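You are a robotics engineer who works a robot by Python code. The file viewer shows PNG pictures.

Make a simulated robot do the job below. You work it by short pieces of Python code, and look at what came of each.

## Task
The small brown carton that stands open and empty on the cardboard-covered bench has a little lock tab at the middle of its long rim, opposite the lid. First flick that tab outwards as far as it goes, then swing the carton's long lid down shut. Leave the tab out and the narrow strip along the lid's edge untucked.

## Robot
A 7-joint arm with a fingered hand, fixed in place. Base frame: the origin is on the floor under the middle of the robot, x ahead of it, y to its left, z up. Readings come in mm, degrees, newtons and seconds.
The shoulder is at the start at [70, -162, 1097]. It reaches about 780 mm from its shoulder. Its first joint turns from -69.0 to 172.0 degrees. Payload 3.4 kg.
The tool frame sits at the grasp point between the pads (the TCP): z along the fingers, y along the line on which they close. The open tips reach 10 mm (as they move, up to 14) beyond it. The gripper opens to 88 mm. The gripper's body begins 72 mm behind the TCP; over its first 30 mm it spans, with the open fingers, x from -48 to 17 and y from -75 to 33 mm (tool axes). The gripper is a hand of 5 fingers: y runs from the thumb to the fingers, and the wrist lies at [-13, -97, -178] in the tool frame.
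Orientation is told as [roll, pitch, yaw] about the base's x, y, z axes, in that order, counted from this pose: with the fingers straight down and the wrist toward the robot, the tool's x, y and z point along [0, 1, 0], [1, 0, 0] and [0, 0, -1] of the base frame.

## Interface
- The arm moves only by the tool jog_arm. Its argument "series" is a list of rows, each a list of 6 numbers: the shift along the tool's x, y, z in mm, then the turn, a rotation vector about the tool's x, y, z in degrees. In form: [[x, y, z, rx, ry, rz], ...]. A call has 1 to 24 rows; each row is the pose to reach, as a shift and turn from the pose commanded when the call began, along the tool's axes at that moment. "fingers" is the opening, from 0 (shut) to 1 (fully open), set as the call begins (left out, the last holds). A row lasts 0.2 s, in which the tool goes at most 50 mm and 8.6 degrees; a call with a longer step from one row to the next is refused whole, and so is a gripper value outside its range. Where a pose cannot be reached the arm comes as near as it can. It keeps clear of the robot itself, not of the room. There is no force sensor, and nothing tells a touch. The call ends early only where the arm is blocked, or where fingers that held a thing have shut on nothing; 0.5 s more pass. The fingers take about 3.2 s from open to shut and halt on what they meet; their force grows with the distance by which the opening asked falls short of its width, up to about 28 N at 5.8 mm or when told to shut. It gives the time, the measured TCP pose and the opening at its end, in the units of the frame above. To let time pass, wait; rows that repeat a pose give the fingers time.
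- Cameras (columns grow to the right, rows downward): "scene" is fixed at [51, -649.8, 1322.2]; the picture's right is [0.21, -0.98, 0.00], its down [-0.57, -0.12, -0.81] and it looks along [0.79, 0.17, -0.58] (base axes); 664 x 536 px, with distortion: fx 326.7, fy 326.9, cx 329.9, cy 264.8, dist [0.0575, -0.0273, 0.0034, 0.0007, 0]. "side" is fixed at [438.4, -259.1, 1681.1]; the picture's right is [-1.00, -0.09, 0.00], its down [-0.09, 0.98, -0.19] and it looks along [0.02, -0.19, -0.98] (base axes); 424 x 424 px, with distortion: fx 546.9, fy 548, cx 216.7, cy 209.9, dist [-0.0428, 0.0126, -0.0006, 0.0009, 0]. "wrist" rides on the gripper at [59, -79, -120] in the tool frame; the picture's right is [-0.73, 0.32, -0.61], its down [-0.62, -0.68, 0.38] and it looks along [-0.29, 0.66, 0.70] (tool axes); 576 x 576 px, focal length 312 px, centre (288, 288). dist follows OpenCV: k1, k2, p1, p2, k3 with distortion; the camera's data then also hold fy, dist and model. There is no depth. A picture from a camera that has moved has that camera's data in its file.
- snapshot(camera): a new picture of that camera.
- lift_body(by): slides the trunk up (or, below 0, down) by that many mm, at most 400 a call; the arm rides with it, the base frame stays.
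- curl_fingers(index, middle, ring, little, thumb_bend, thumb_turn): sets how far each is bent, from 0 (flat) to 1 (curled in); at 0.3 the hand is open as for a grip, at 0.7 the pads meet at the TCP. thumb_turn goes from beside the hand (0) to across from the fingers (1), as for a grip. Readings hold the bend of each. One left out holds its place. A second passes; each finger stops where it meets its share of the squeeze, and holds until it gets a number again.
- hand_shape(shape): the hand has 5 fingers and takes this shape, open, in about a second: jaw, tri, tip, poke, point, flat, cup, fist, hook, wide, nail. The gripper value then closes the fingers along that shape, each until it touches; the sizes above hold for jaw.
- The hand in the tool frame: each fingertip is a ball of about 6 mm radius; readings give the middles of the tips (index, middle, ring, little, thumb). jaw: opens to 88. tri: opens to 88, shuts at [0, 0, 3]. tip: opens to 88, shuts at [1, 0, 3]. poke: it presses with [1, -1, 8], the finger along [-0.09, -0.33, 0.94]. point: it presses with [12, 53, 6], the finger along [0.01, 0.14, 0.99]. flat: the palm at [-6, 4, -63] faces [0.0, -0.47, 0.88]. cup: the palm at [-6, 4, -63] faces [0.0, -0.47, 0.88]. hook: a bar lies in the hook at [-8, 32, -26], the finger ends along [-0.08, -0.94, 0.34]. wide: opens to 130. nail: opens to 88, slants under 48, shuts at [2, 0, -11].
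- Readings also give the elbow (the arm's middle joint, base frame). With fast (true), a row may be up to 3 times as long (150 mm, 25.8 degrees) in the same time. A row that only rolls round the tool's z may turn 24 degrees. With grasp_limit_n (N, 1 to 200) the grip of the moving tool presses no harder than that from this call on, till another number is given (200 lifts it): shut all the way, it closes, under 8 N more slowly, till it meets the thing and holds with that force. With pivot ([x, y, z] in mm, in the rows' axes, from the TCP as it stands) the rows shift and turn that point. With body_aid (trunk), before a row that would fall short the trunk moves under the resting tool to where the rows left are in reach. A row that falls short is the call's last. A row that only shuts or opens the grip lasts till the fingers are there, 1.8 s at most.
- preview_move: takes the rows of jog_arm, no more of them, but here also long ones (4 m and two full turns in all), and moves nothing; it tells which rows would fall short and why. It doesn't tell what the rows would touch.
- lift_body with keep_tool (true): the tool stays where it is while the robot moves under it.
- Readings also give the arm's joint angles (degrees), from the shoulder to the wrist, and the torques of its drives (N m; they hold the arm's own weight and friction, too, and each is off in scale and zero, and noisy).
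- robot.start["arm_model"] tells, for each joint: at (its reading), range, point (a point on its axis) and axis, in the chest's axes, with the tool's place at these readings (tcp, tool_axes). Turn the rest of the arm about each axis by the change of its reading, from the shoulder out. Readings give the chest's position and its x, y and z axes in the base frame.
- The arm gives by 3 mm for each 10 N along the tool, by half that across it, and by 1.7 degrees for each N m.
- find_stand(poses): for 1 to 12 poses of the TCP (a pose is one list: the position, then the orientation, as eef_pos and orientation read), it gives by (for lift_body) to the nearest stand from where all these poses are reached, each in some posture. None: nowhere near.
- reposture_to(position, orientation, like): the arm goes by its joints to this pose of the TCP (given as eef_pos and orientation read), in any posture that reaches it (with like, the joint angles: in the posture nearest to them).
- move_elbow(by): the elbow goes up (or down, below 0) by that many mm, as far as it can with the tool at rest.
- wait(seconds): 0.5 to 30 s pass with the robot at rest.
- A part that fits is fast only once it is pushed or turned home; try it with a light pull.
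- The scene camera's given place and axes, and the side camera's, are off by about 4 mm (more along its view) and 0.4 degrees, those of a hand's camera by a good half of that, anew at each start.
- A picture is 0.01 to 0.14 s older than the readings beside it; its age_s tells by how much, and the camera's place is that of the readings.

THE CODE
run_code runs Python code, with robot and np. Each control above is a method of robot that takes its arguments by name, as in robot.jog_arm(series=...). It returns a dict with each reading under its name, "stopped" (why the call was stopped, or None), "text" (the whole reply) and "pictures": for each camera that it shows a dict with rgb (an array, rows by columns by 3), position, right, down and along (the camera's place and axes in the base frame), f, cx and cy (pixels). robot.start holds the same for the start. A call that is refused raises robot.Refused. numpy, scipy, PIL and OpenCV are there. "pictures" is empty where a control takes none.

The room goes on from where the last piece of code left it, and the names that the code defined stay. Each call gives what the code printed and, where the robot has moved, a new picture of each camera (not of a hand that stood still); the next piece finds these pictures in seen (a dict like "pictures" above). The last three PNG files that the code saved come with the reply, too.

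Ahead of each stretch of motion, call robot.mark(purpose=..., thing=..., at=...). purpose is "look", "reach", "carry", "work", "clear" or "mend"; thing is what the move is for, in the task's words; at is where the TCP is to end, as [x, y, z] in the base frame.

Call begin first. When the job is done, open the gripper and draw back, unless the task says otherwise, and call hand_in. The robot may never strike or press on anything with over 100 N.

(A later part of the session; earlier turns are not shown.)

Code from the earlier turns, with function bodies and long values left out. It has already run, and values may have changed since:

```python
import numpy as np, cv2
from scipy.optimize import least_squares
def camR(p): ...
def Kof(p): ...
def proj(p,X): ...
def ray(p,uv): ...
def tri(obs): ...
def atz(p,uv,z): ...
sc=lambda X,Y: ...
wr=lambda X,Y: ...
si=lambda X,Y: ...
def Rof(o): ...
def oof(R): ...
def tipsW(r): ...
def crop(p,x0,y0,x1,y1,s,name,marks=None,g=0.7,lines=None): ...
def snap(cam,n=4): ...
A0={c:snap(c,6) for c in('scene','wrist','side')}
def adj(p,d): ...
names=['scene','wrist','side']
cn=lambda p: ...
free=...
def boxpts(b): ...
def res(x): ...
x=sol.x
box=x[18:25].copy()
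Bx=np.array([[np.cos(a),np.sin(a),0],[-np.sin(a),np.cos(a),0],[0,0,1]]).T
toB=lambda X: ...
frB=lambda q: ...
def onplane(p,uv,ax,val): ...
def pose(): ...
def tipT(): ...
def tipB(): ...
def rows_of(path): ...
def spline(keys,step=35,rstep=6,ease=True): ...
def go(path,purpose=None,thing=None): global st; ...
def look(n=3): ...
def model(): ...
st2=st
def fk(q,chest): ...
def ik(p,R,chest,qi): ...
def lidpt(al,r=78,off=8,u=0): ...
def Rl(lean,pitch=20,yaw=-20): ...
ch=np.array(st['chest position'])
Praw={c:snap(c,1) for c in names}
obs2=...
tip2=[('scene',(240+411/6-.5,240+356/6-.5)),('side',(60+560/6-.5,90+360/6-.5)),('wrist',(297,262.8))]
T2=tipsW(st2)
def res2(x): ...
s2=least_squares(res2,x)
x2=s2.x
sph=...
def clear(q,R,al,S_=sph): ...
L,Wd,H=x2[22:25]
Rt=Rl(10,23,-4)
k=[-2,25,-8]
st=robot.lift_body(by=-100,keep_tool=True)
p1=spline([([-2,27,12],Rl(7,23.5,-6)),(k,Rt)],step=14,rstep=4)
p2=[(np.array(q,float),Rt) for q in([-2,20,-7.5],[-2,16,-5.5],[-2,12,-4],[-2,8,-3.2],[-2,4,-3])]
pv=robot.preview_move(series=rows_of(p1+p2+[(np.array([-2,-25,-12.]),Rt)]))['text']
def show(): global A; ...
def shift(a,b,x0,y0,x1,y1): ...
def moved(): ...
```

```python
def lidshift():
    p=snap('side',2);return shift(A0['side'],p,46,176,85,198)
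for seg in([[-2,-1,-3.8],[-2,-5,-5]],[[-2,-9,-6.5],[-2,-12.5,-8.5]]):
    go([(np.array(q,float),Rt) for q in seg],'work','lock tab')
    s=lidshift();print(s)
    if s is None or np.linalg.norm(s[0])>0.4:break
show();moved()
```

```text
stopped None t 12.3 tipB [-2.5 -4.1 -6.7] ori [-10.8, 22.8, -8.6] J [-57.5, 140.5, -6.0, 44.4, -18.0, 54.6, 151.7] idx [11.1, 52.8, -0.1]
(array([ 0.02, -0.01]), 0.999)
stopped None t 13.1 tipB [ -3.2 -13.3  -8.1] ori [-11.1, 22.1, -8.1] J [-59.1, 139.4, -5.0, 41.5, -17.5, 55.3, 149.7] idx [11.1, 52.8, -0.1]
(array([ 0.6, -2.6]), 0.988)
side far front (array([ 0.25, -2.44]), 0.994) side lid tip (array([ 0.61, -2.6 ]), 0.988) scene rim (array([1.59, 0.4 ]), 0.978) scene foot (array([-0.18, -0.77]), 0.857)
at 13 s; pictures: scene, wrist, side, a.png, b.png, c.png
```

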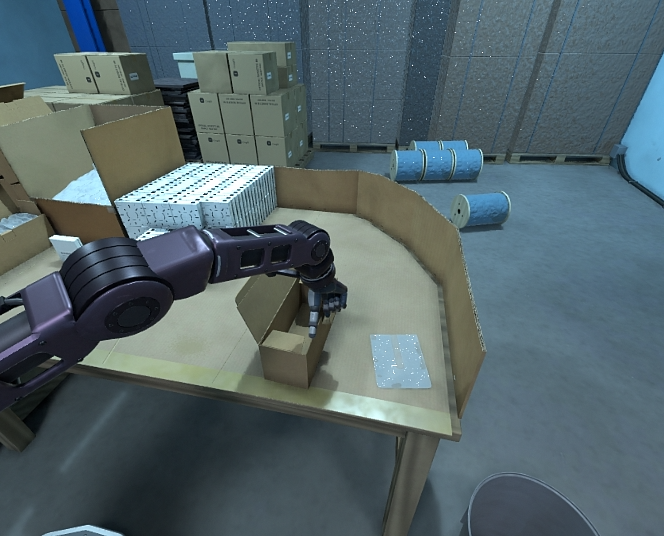

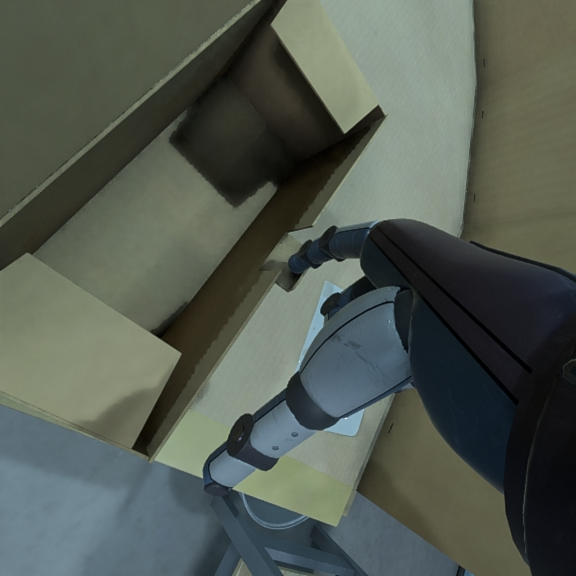

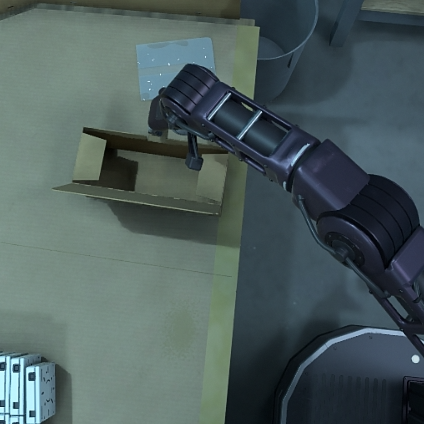

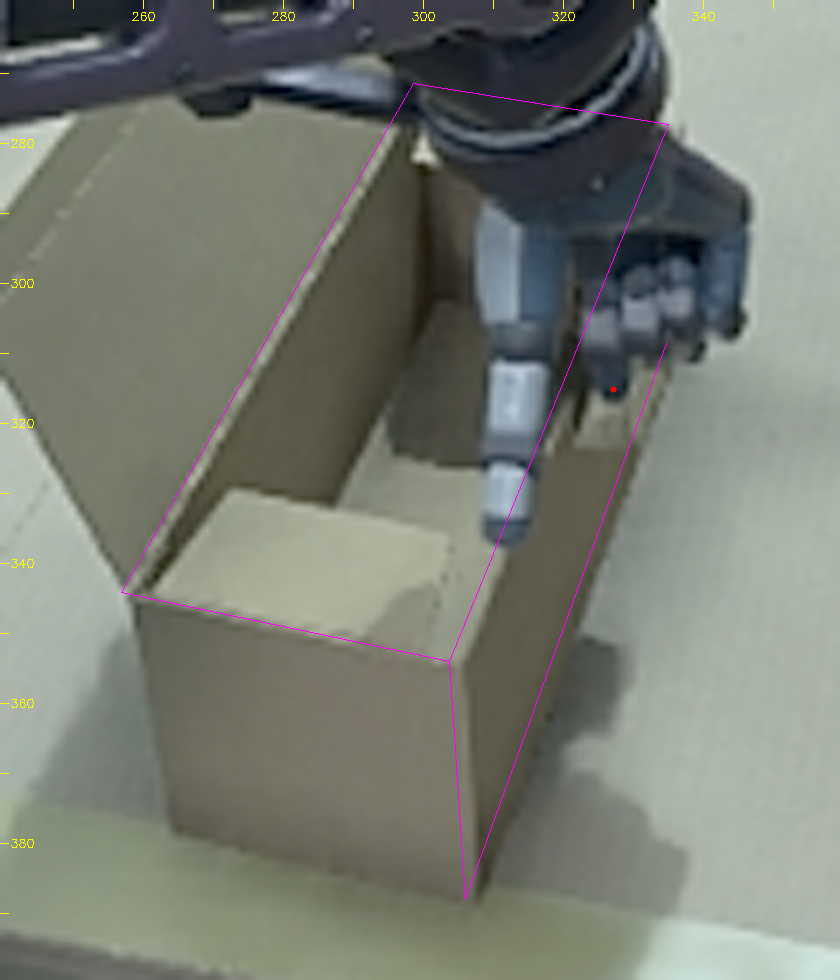

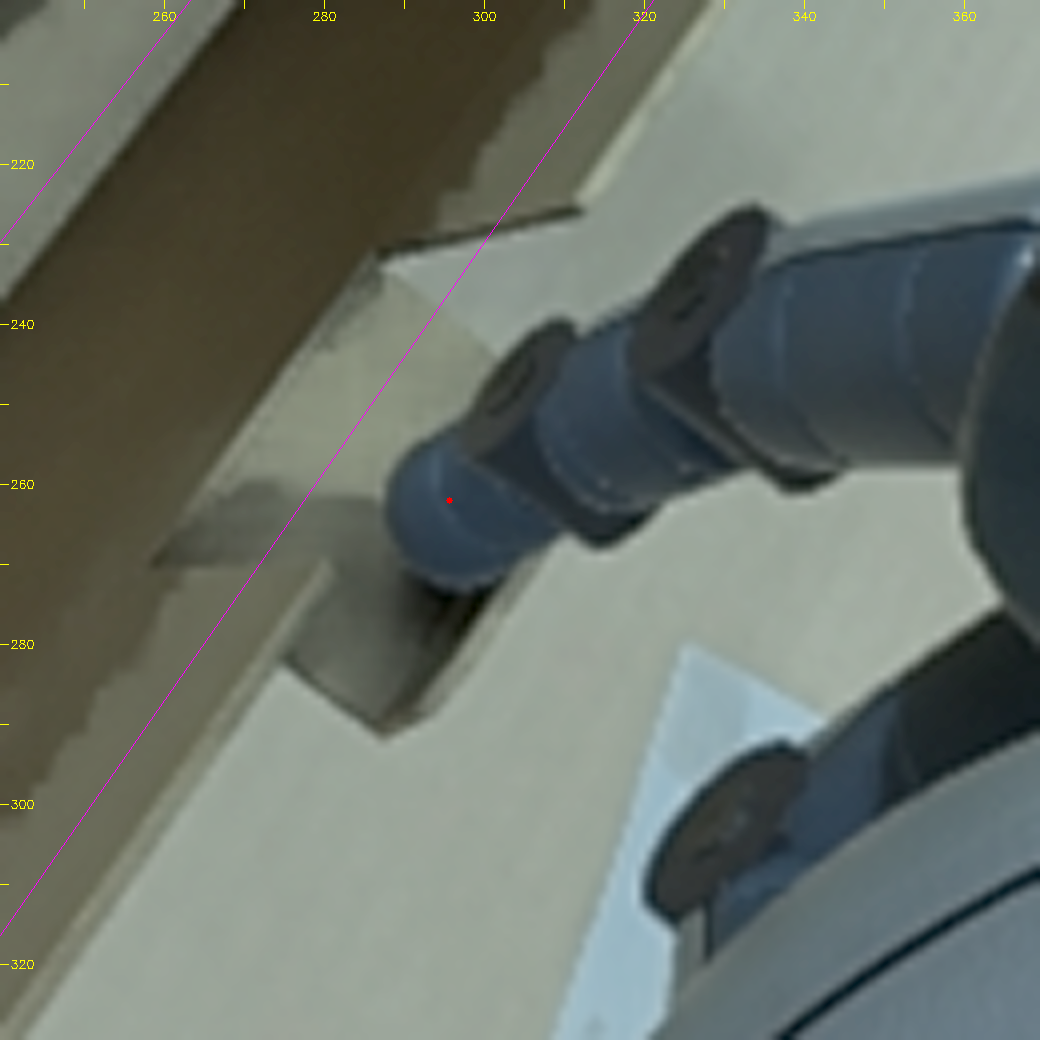

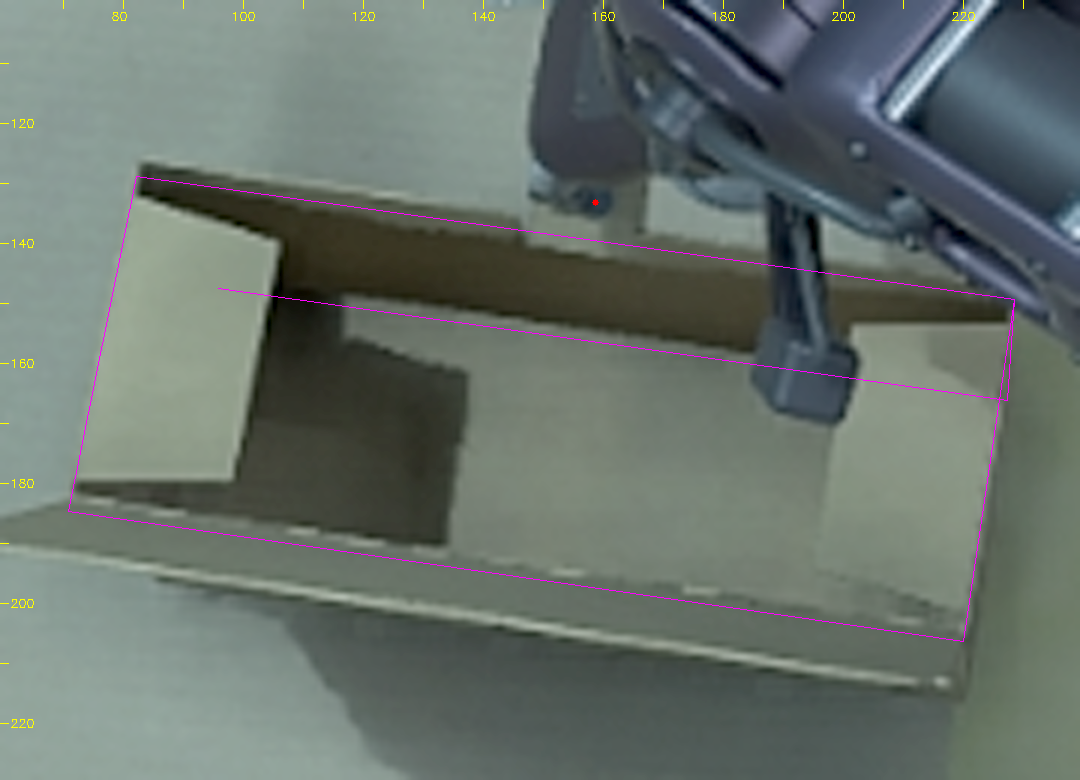

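```python
A4=A;st4=st
pp=[onplane(A['wrist'],uv,0,-16.4) for uv in[(258,270.3),(287.3,292),(281,270),(293,289)]]
print(np.round(pp,1));d=pp[1]-pp[0];print(np.degrees(np.arctan2(-d[1],d[2])),np.linalg.norm(d))
pp=[onplane(A['wrist'],uv,0,16.4) for uv in[(286,231),(312.5,225.5),(287.5,233),(301,244)]];print(np.round(pp,1))
for X,Y in[(574,442),(628,450)]:print(onplane(A['scene'],(240+X/7-.5,260+Y/7-.5),0,-16.4).round(1))
print(onplane(A['wrist'],(297.5,263),0,-3))
crop(A['scene'],310,300,345,335,24,'a.png',g=0.6)
crop(A['wrist'],250,220,325,300,12,'b.png',g=0.55)
crop(A['side'],135,115,180,150,22,'c.png',g=0.6)
```

```text
[[-16.4  -4.4 -26.6]
 [-16.4 -25.8 -19.2]
 [-16.4  -5.1  -1.4]
 [-16.4 -22.4  -9.1]]
71.08839482356119 22.681473631123076
[[ 16.4  -4.1 -26.1]
 [ 16.4  -4.6   0.8]
 [ 16.4  -5.9 -26.5]
 [ 16.4 -16.9 -23.3]]
[-16.4  -4.3 -20.3]
[-16.4 -21.6 -19.3]
[ -3.         -14.45965781  -7.69601395]
at 13 s; pictures: a.png, b.png, c.png
```

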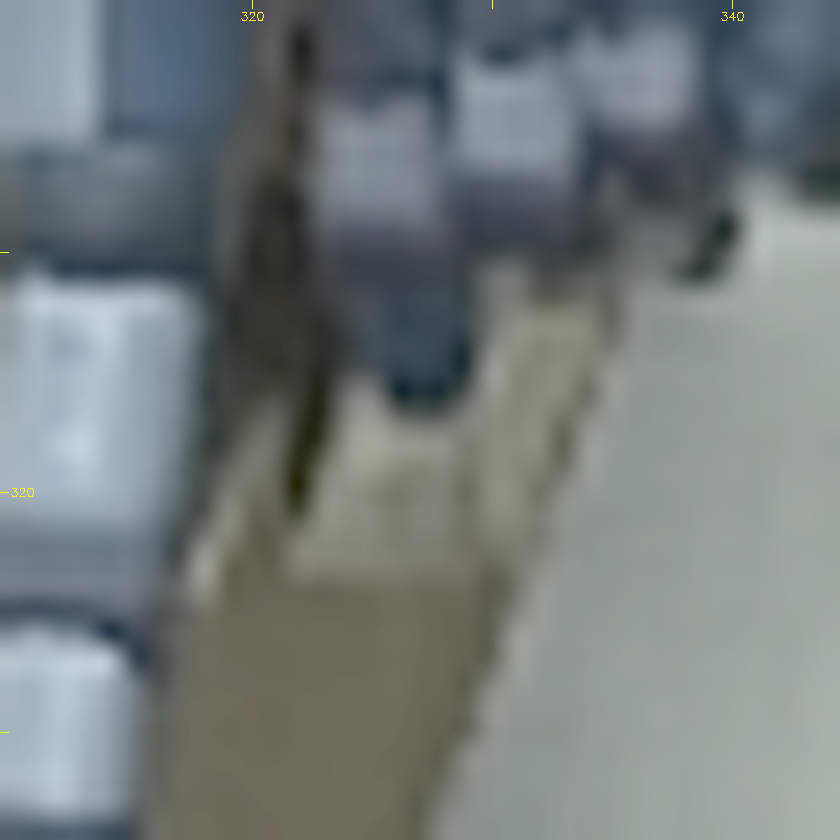

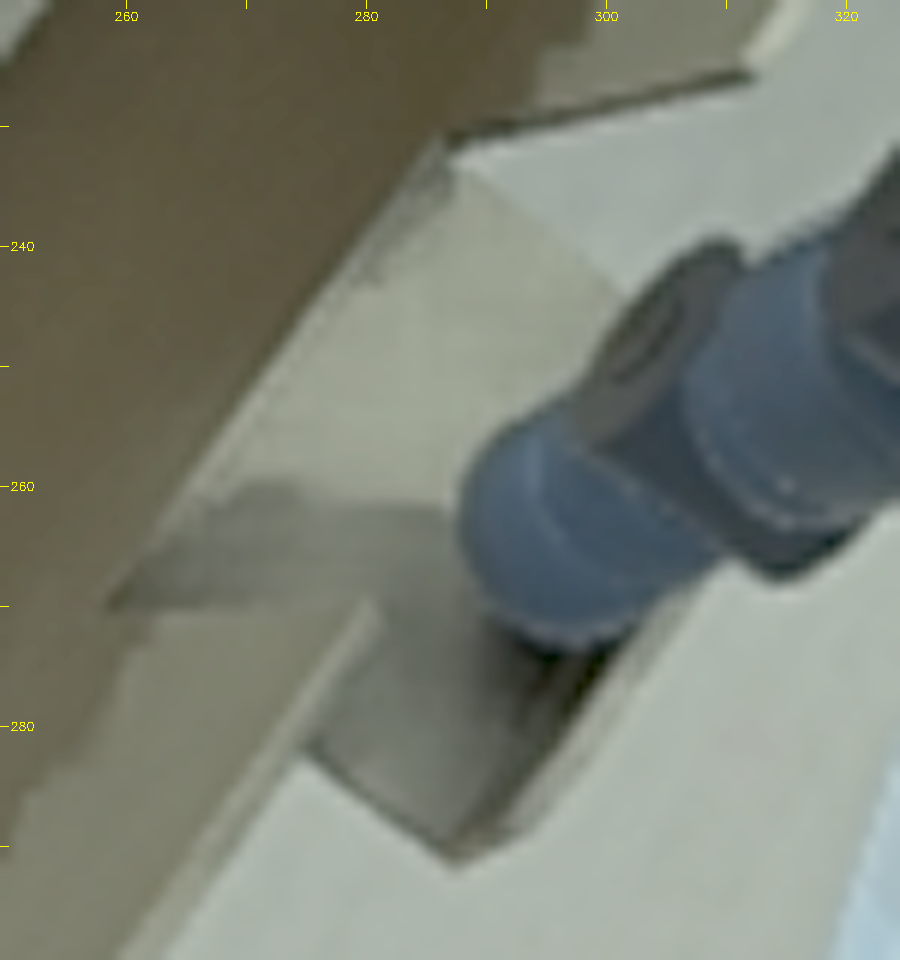

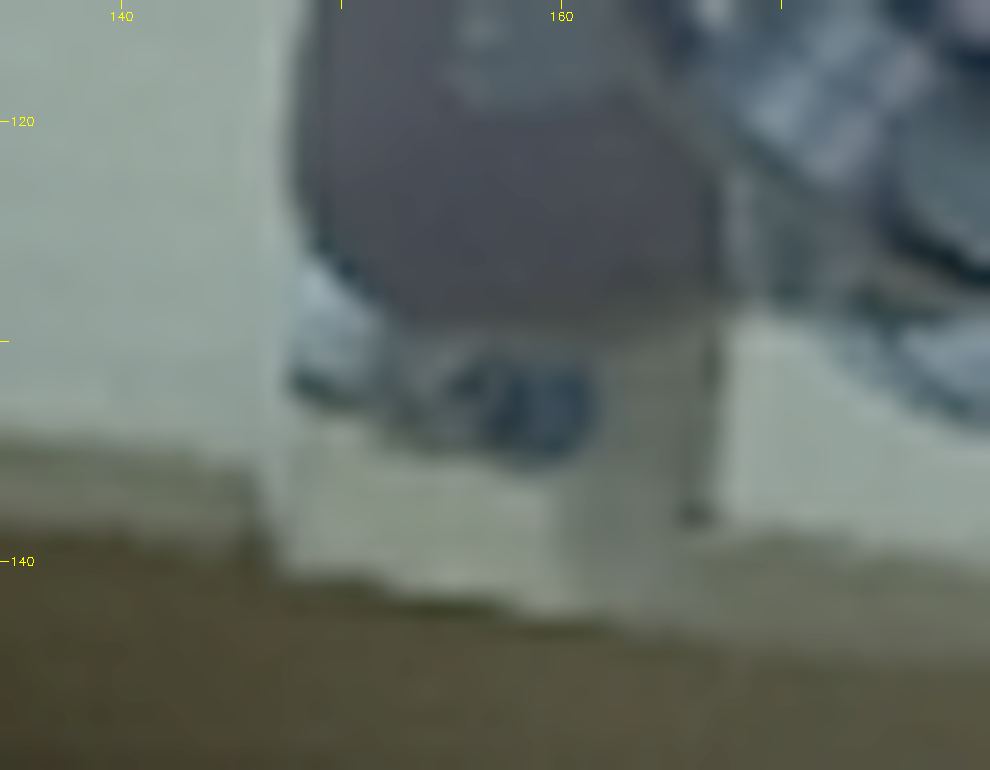

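```python
b=tipB()
go([(b+np.array(dq),pose()[1]) for dq in([0.3,-2,-3.5],[0.6,-4.5,-7])],'work','lock tab')
show();moved()
crop(A['wrist'],240,210,325,300,11,'b.png',g=0.55)
```

```text
stopped None t 14.1 tipB [ -1.2 -15.4 -13.7] ori [-11.1, 22.1, -8.1] J [-60.8, 139.0, -4.3, 40.0, -17.1, 55.3, 149.0] idx [11.1, 52.8, -0.1]
side far front (array([ 0.32, -2.43]), 0.993) side lid tip (array([ 0.61, -2.6 ]), 0.987) scene rim (array([1.63, 0.38]), 0.977) scene foot (array([-0.36, -0.87]), 0.85)
at 14 s; pictures: scene, wrist, side, a.png, c.png, b.png
```

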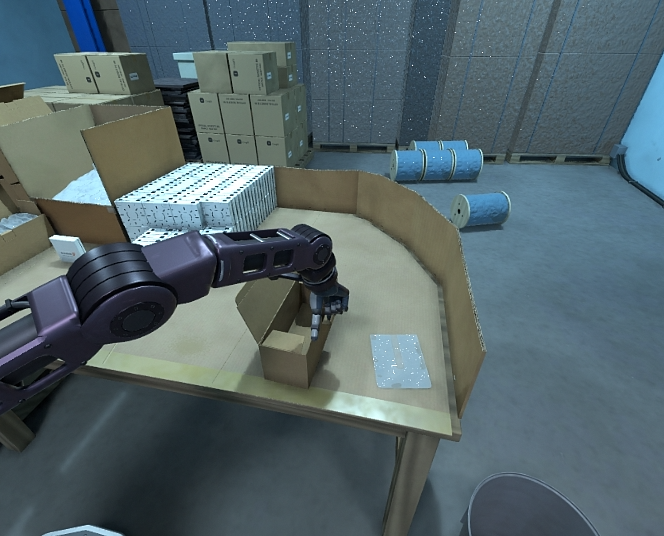

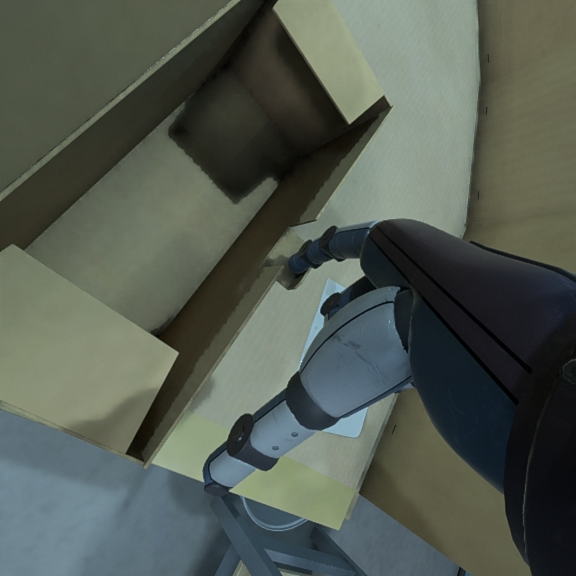

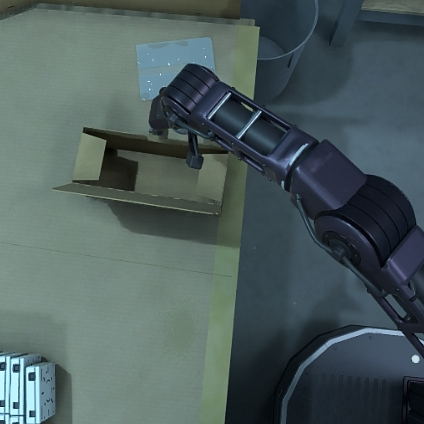

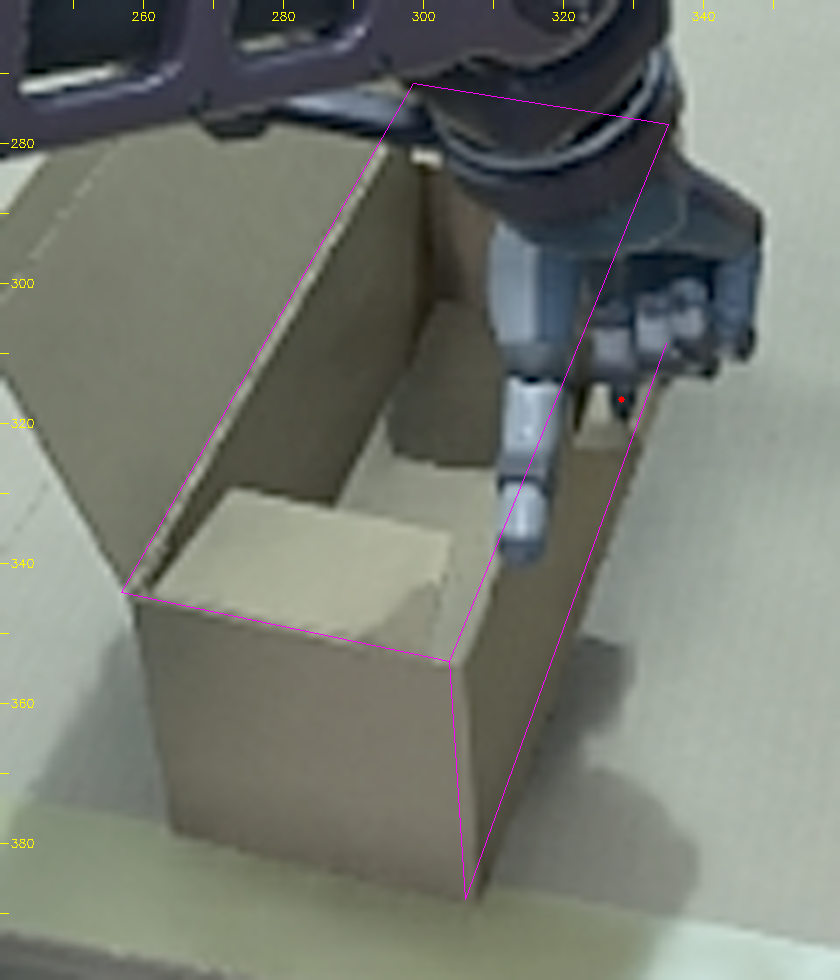

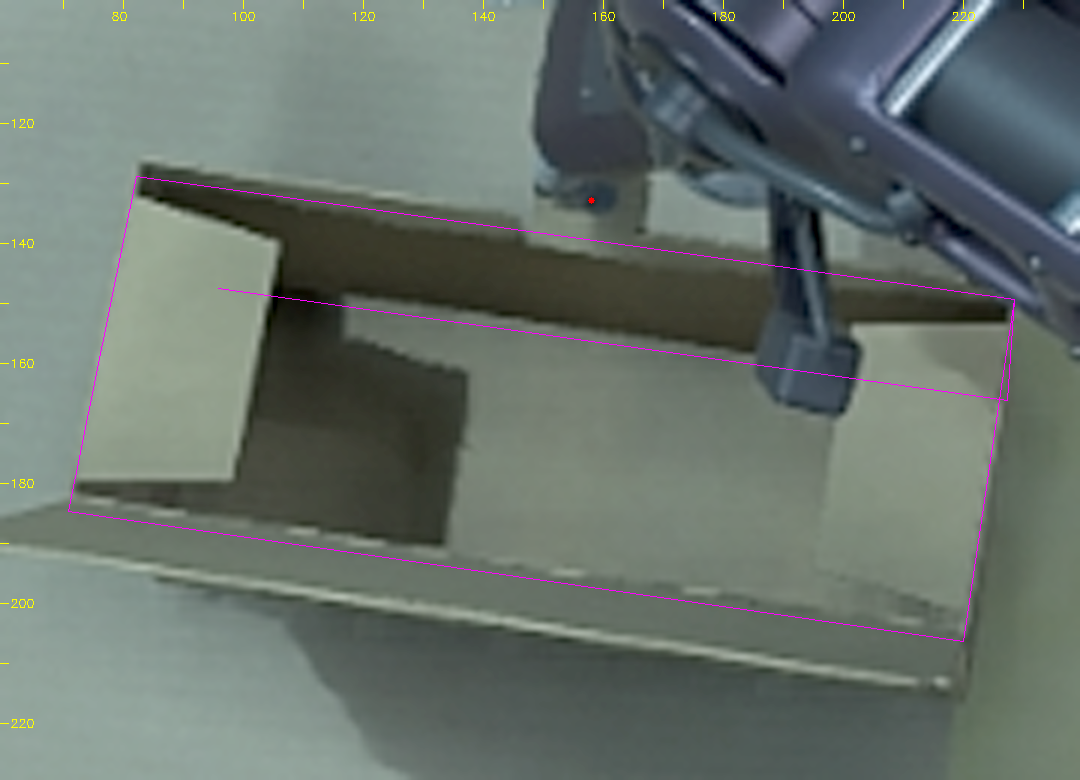

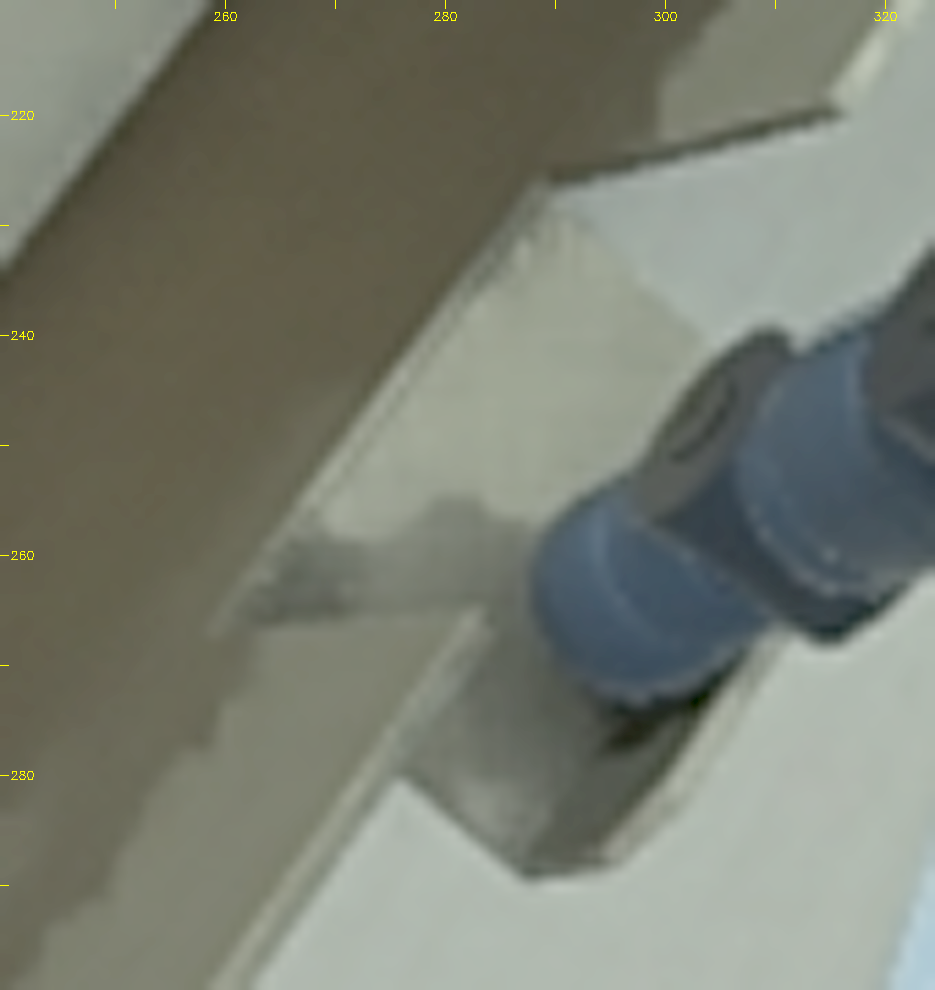

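```python
A5=A;st5=st
def tabang(p,hinge,corner,others=()):
    pp=[onplane(p,uv,0,-16.4) for uv in[hinge,corner,*others]]
    print(np.round(pp,1).tolist());d=pp[1]-pp[0];print('angle',np.degrees(np.arctan2(-d[1],d[2])).round(1),np.linalg.norm(d).round(1))
f=lambda X,Y:(240+X/11-.5,210+Y/11-.5)
tabang(A['wrist'],f(205,636),f(525,880),[f(488,615),f(610,868),f(398,775)])
print([onplane(A['wrist'],uv,0,16.4).round(1) for uv in(f(560,205),f(705,338))])
print(onplane(A['wrist'],(297.5,263),0,-2))
```

```text
[[-16.4, -4.8, -27.4], [-16.4, -26.0, -21.1], [-16.4, -4.7, 0.6], [-16.4, -24.6, -11.4], [-16.4, -16.8, -22.7]]
angle 73.3 22.1
[array([ 16.4,  -6.1, -25. ]), array([ 16.4, -17.4, -23.1])]
[ -2.         -18.60057393 -14.94645968]
at 14 s; pictures: none, as the robot has not moved
```

```python
b=tipB()
go([(b+np.array(dq),pose()[1]) for dq in([0,-1.5,-2.5],[0,-3,-5])],'work','lock tab')
show();moved();print(st['joint torques'],st5['joint torques'],st['bend'])
crop(A['wrist'],240,210,325,300,11,'b.png',g=0.55)
```

```text
stopped None t 14.9 tipB [ -1.6 -20.4 -19.1] ori [-11.1, 22.1, -8.1] J [-62.6, 138.6, -3.4, 37.9, -16.5, 55.9, 148.2] idx [11.1, 52.8, -0.1]
side far front (array([ 0.4 , -2.91]), 0.993) side lid tip (array([ 0.4 , -3.19]), 0.984) scene rim (array([2.44, 0.56]), 0.972) scene foot (array([ 1.  , -0.36]), 0.862)
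[11.82, 4.63, 0.54, -4.41, -0.02, -0.28, 0.04] [11.28, 4.95, 1.08, -4.96, 0.03, -0.14, -0.01] [0.29, 1.0, 1.0, 1.0, 0.16, 0.95]
at 15 s; pictures: scene, wrist, side, a.png, c.png, b.png
```

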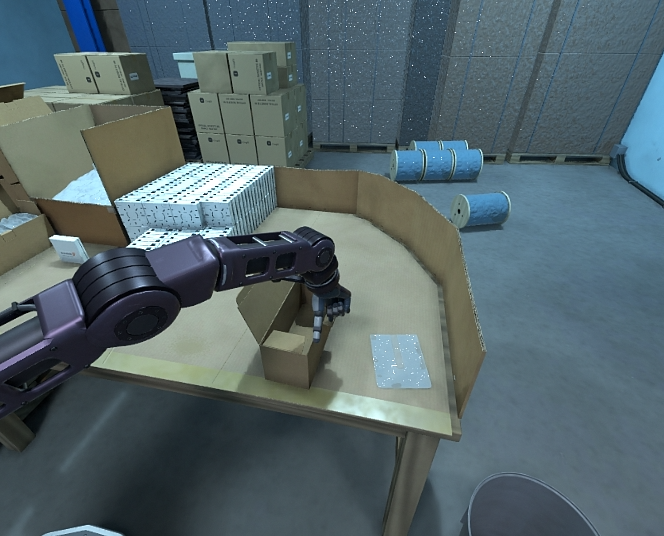

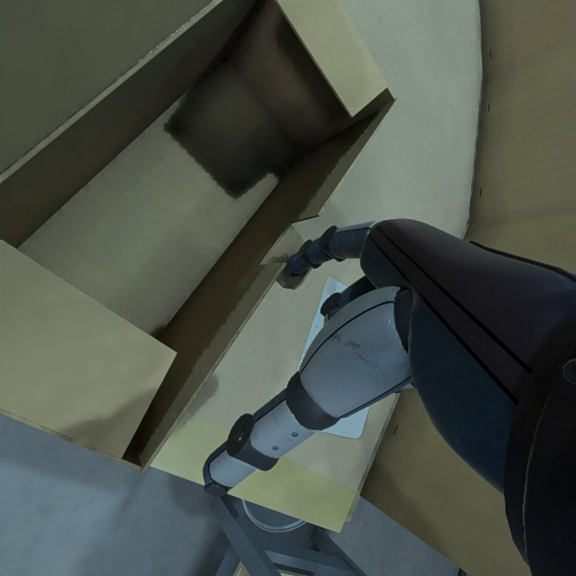

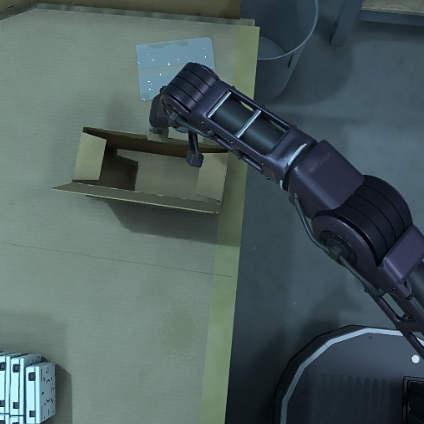

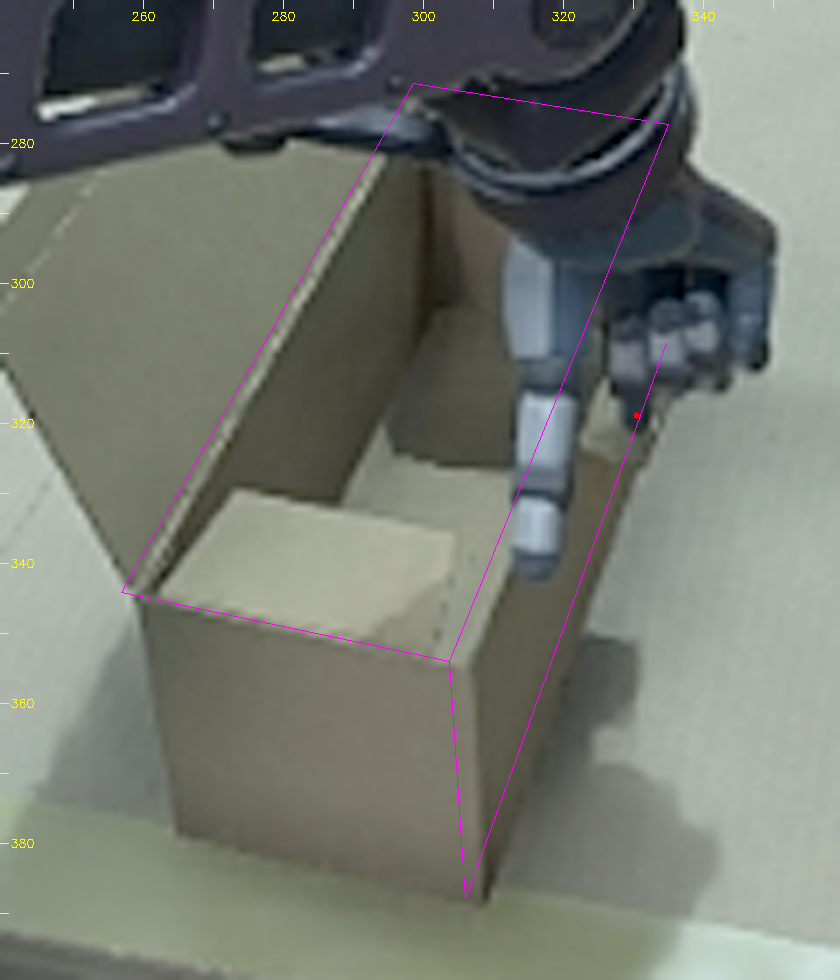

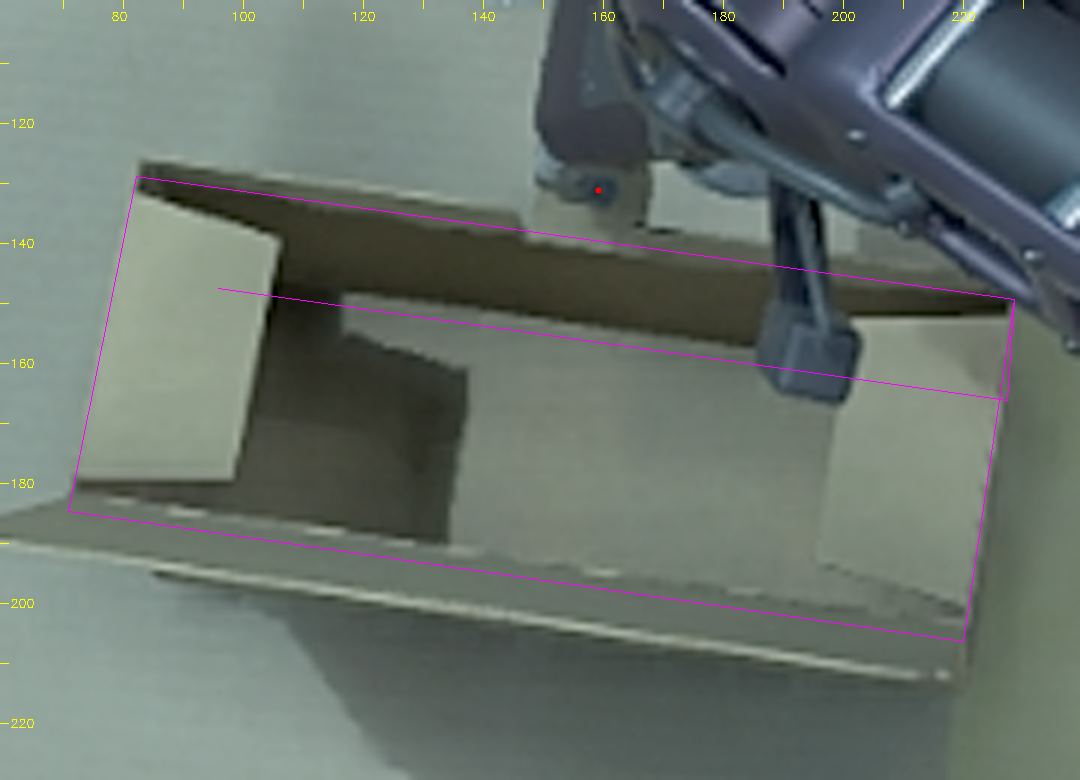

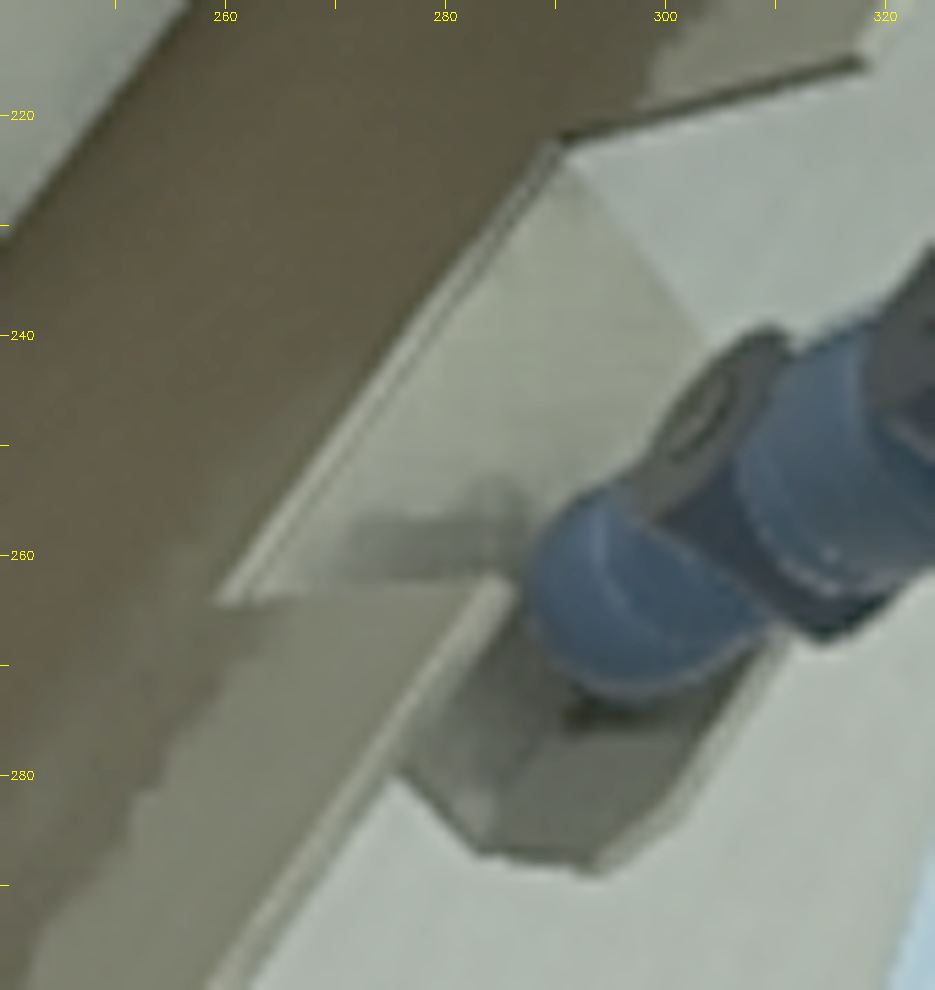

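```python
A6=A;st6=st
tabang(A['wrist'],f(214,603),f(478,857),[f(512,585),f(600,876),f(396,775)])
e=[onplane(A['wrist'],uv,0,16.4).round(1) for uv in(f(570,165),f(703,335))];print(e,np.degrees(np.arctan2(e[0][1]-e[1][1],e[1][2]-e[0][2])))
print(onplane(A['wrist'],(297.3,262.8),0,-2))
for n,bx in dict(foot=(300,372,318,392),rim=(296,345,312,362),lid=(230,290,250,320),foot2=(258,368,275,384)).items():print(n,shift(A5['scene'],A6['scene'],*bx))
```

```text
[[-16.4, -5.2, -24.2], [-16.4, -26.4, -24.8], [-16.4, -5.6, 2.9], [-16.4, -27.7, -14.6], [-16.4, -19.3, -24.2]]
angle 91.5 21.2
[array([ 16.4,  -6.9, -23.8]), array([ 16.4, -20.2, -25.5])] 97.28402365441687
[ -2.         -21.2063756  -17.01966677]
foot (array([0.69, 0.08]), 0.994)
rim (array([0.95, 0.1 ]), 0.995)
lid (array([0.77, 0.18]), 0.998)
foot2 (array([0.9 , 0.32]), 0.992)
at 15 s; pictures: none, as the robot has not moved
```

```python
b=tipB()
go([(b+np.array(dq),pose()[1]) for dq in([0,0,-1.8],[0,0,-3.5])],'work','lock tab')
show();moved();print(st['joint torques'],st6['joint torques'],st['bend'])
for n,bx in dict(foot=(300,372,318,392),rim=(296,345,312,362),lid=(230,290,250,320),foot2=(258,368,275,384)).items():print(n,shift(A6['scene'],A['scene'],*bx))
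crop(A['wrist'],240,205,325,295,11,'b.png',g=0.55)
```

```text
stopped None t 15.8 tipB [ -1.2 -21.1 -18.4] ori [-11.0, 21.8, -8.1] J [-62.1, 138.4, -3.6, 39.1, -16.6, 54.7, 148.3] idx [9.7, 53.5, -0.9]
side far front (array([ 0.43, -3.18]), 0.993) side lid tip (array([ 0.49, -3.59]), 0.985) scene rim (array([2.65, 0.47]), 0.976) scene foot (array([ 0.56, -0.68]), 0.859)
[9.52, 4.06, 0.38, -2.63, -0.11, 0.12, -0.04] [11.82, 4.63, 0.54, -4.41, -0.02, -0.28, 0.04] [0.29, 1.0, 1.0, 1.0, 0.16, 0.95]
foot (array([ 0.08, -0.05]), 0.998)
rim (array([0.23, 0.09]), 0.998)
lid (array([ 0.38, -0.  ]), 0.998)
foot2 (array([-0.12, -0.15]), 0.997)
at 16 s; pictures: scene, wrist, side, a.png, c.png, b.png
```

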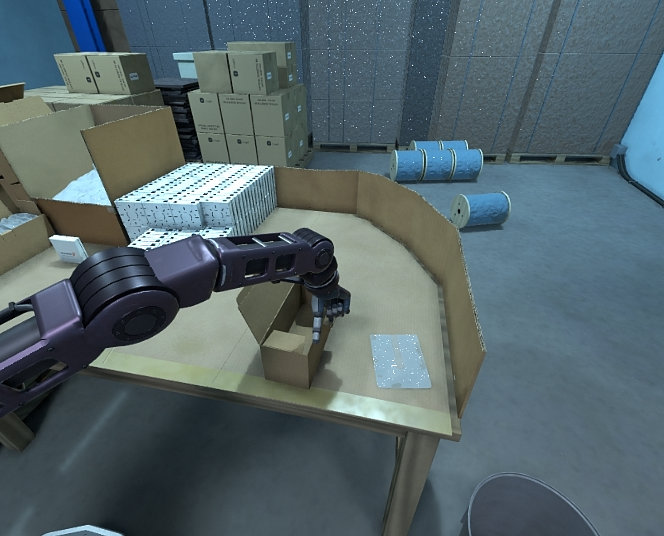

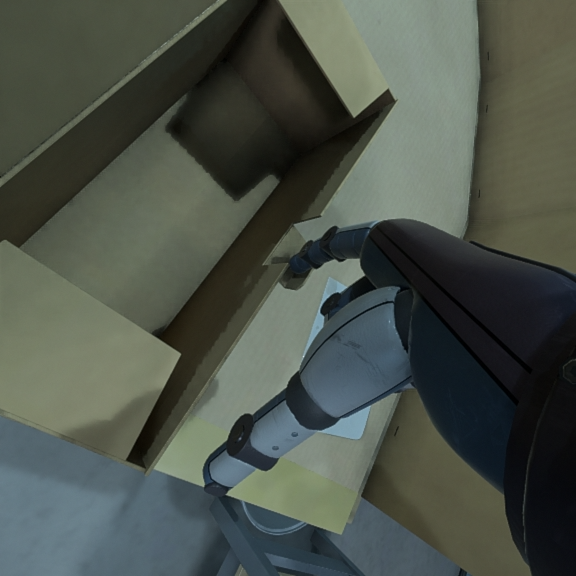

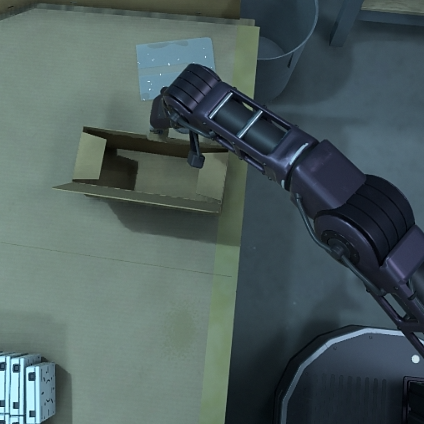

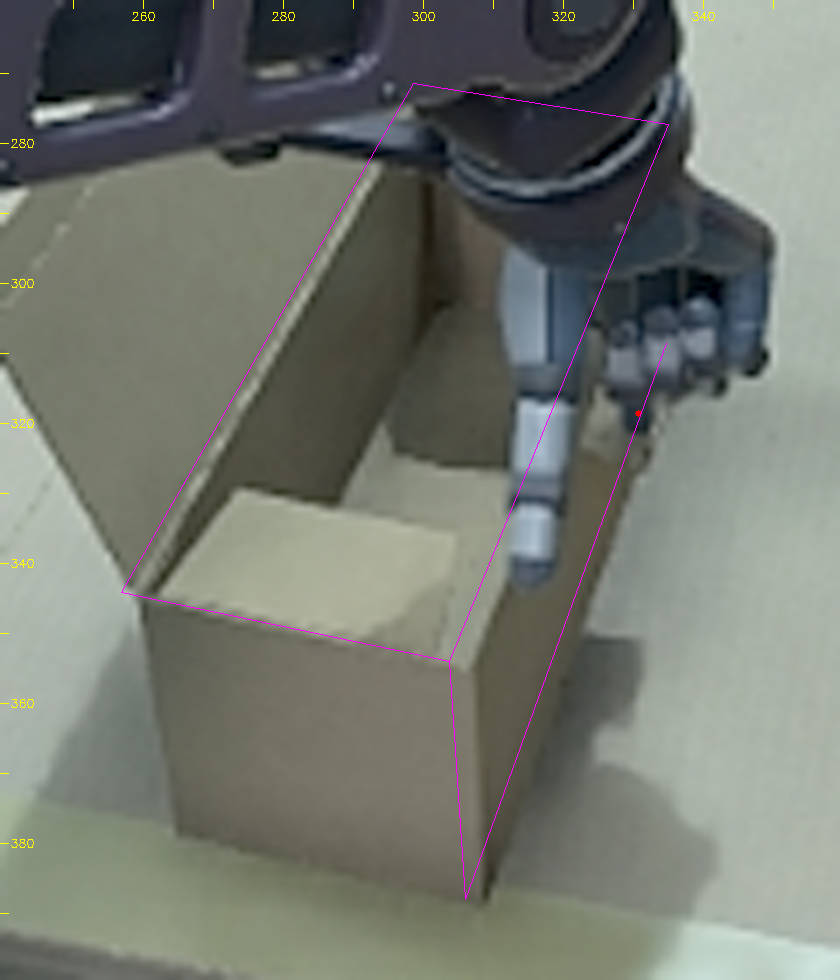

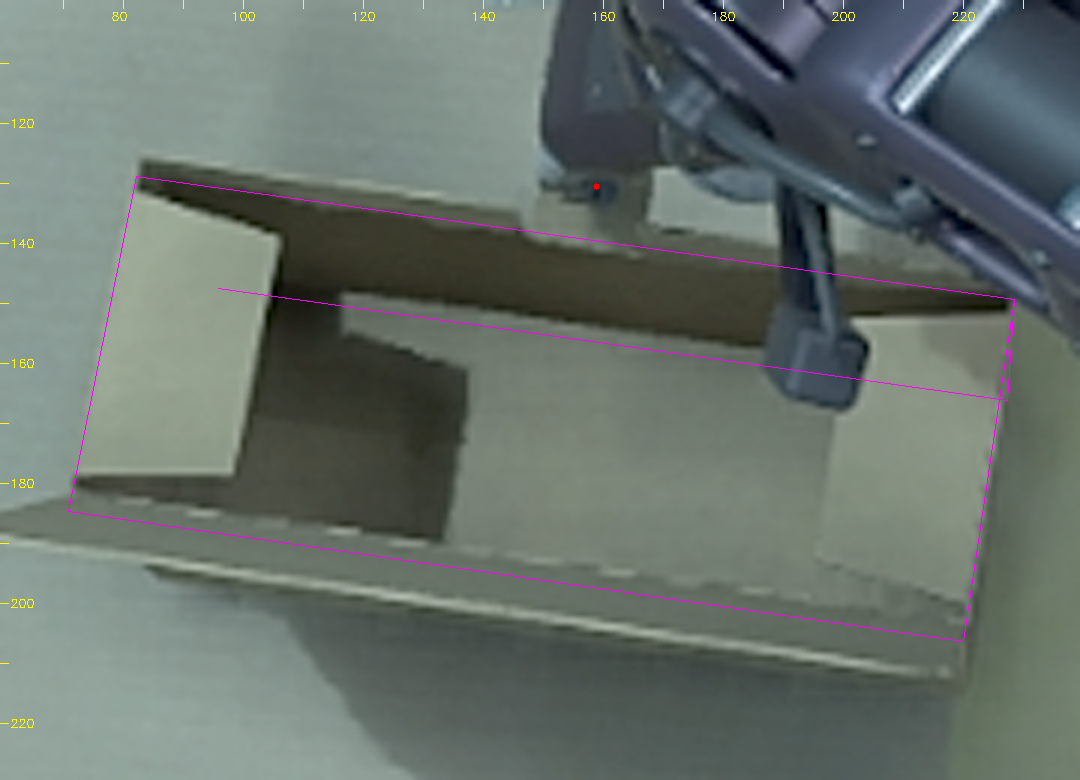

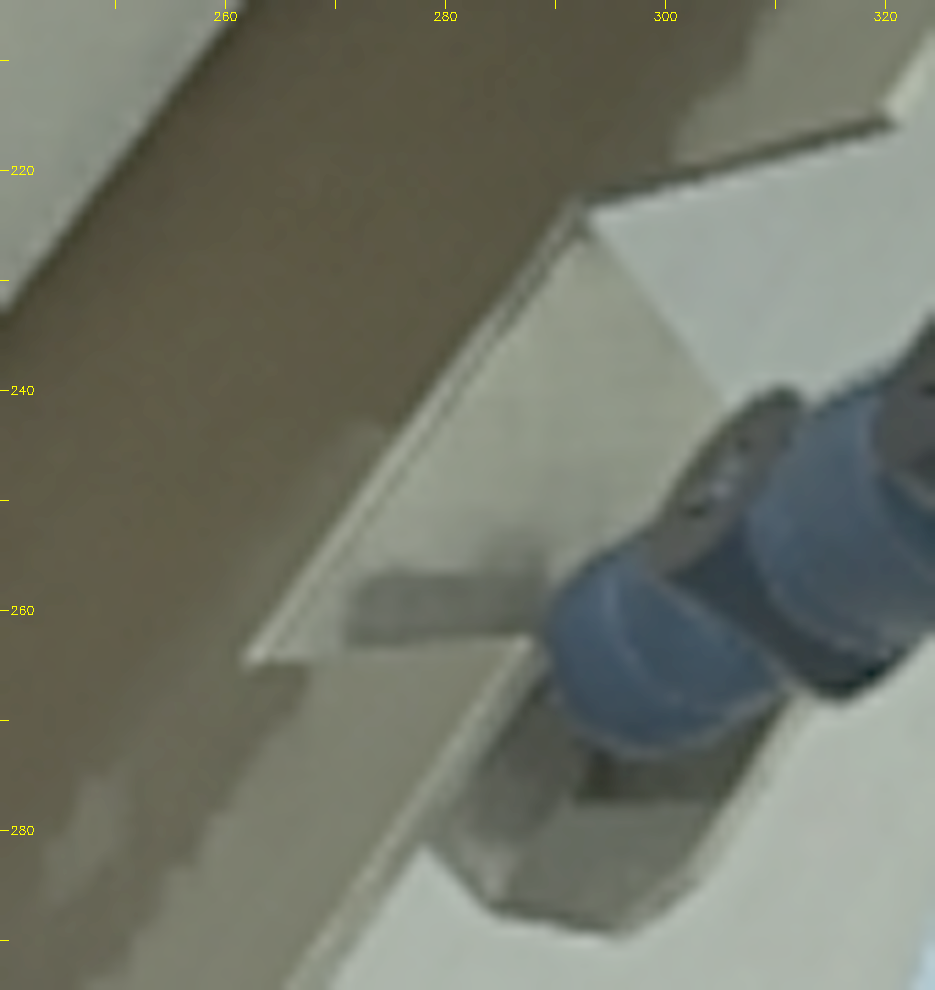

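```python
A7=A;b=tipB();Rc=pose()[1]
path=[(b+np.array([0,1,6]),Rc),(b+np.array([0,3,18]),Rc),(np.array([-2,-13,20.]),Rl(11,22,-2)),(np.array([-4,-3,46.]),Rl(12,22,2)),(np.array([-6,10,72.]),Rl(13,21,6)),(np.array([-7,20,88.]),Rl(14,21,9))]
pv=robot.preview_move(series=rows_of(path))['text'];print(pv)
if pv.startswith('every'): go(path,'reach','lid')
A=look();moved()
crop(A['scene'],240,260,360,400,7,'a.png');crop(A['side'],40,100,240,230,6,'c.png');crop(A['wrist'],200,200,400,400,5,'b.png')
```

```text
every row is in reach
fingertips at the last pose, as now bent (base frame): [[562.0, -504.0, 911.0], [528.0, -512.0, 981.0], [530.0, -523.0, 989.0], [533.0, -532.0, 994.0], [462.0, -516.0, 958.0]]
stopped None t 17.6 tipB [-8.2 20.5 83.5] ori [-14.7, 23.7, 3.4] J [-46.4, 142.5, -3.0, 44.9, -25.9, 64.0, 142.3] idx [10.9, 52.7, 0.2]
side far front (array([ 0.22, -2.9 ]), 0.992) side lid tip (array([ 0.41, -3.16]), 0.983) scene rim (array([2.3, 0.7]), 0.97) scene foot (array([1.92, 0.28]), 0.93)
at 18 s; pictures: scene, wrist, side, a.png, c.png, b.png
```

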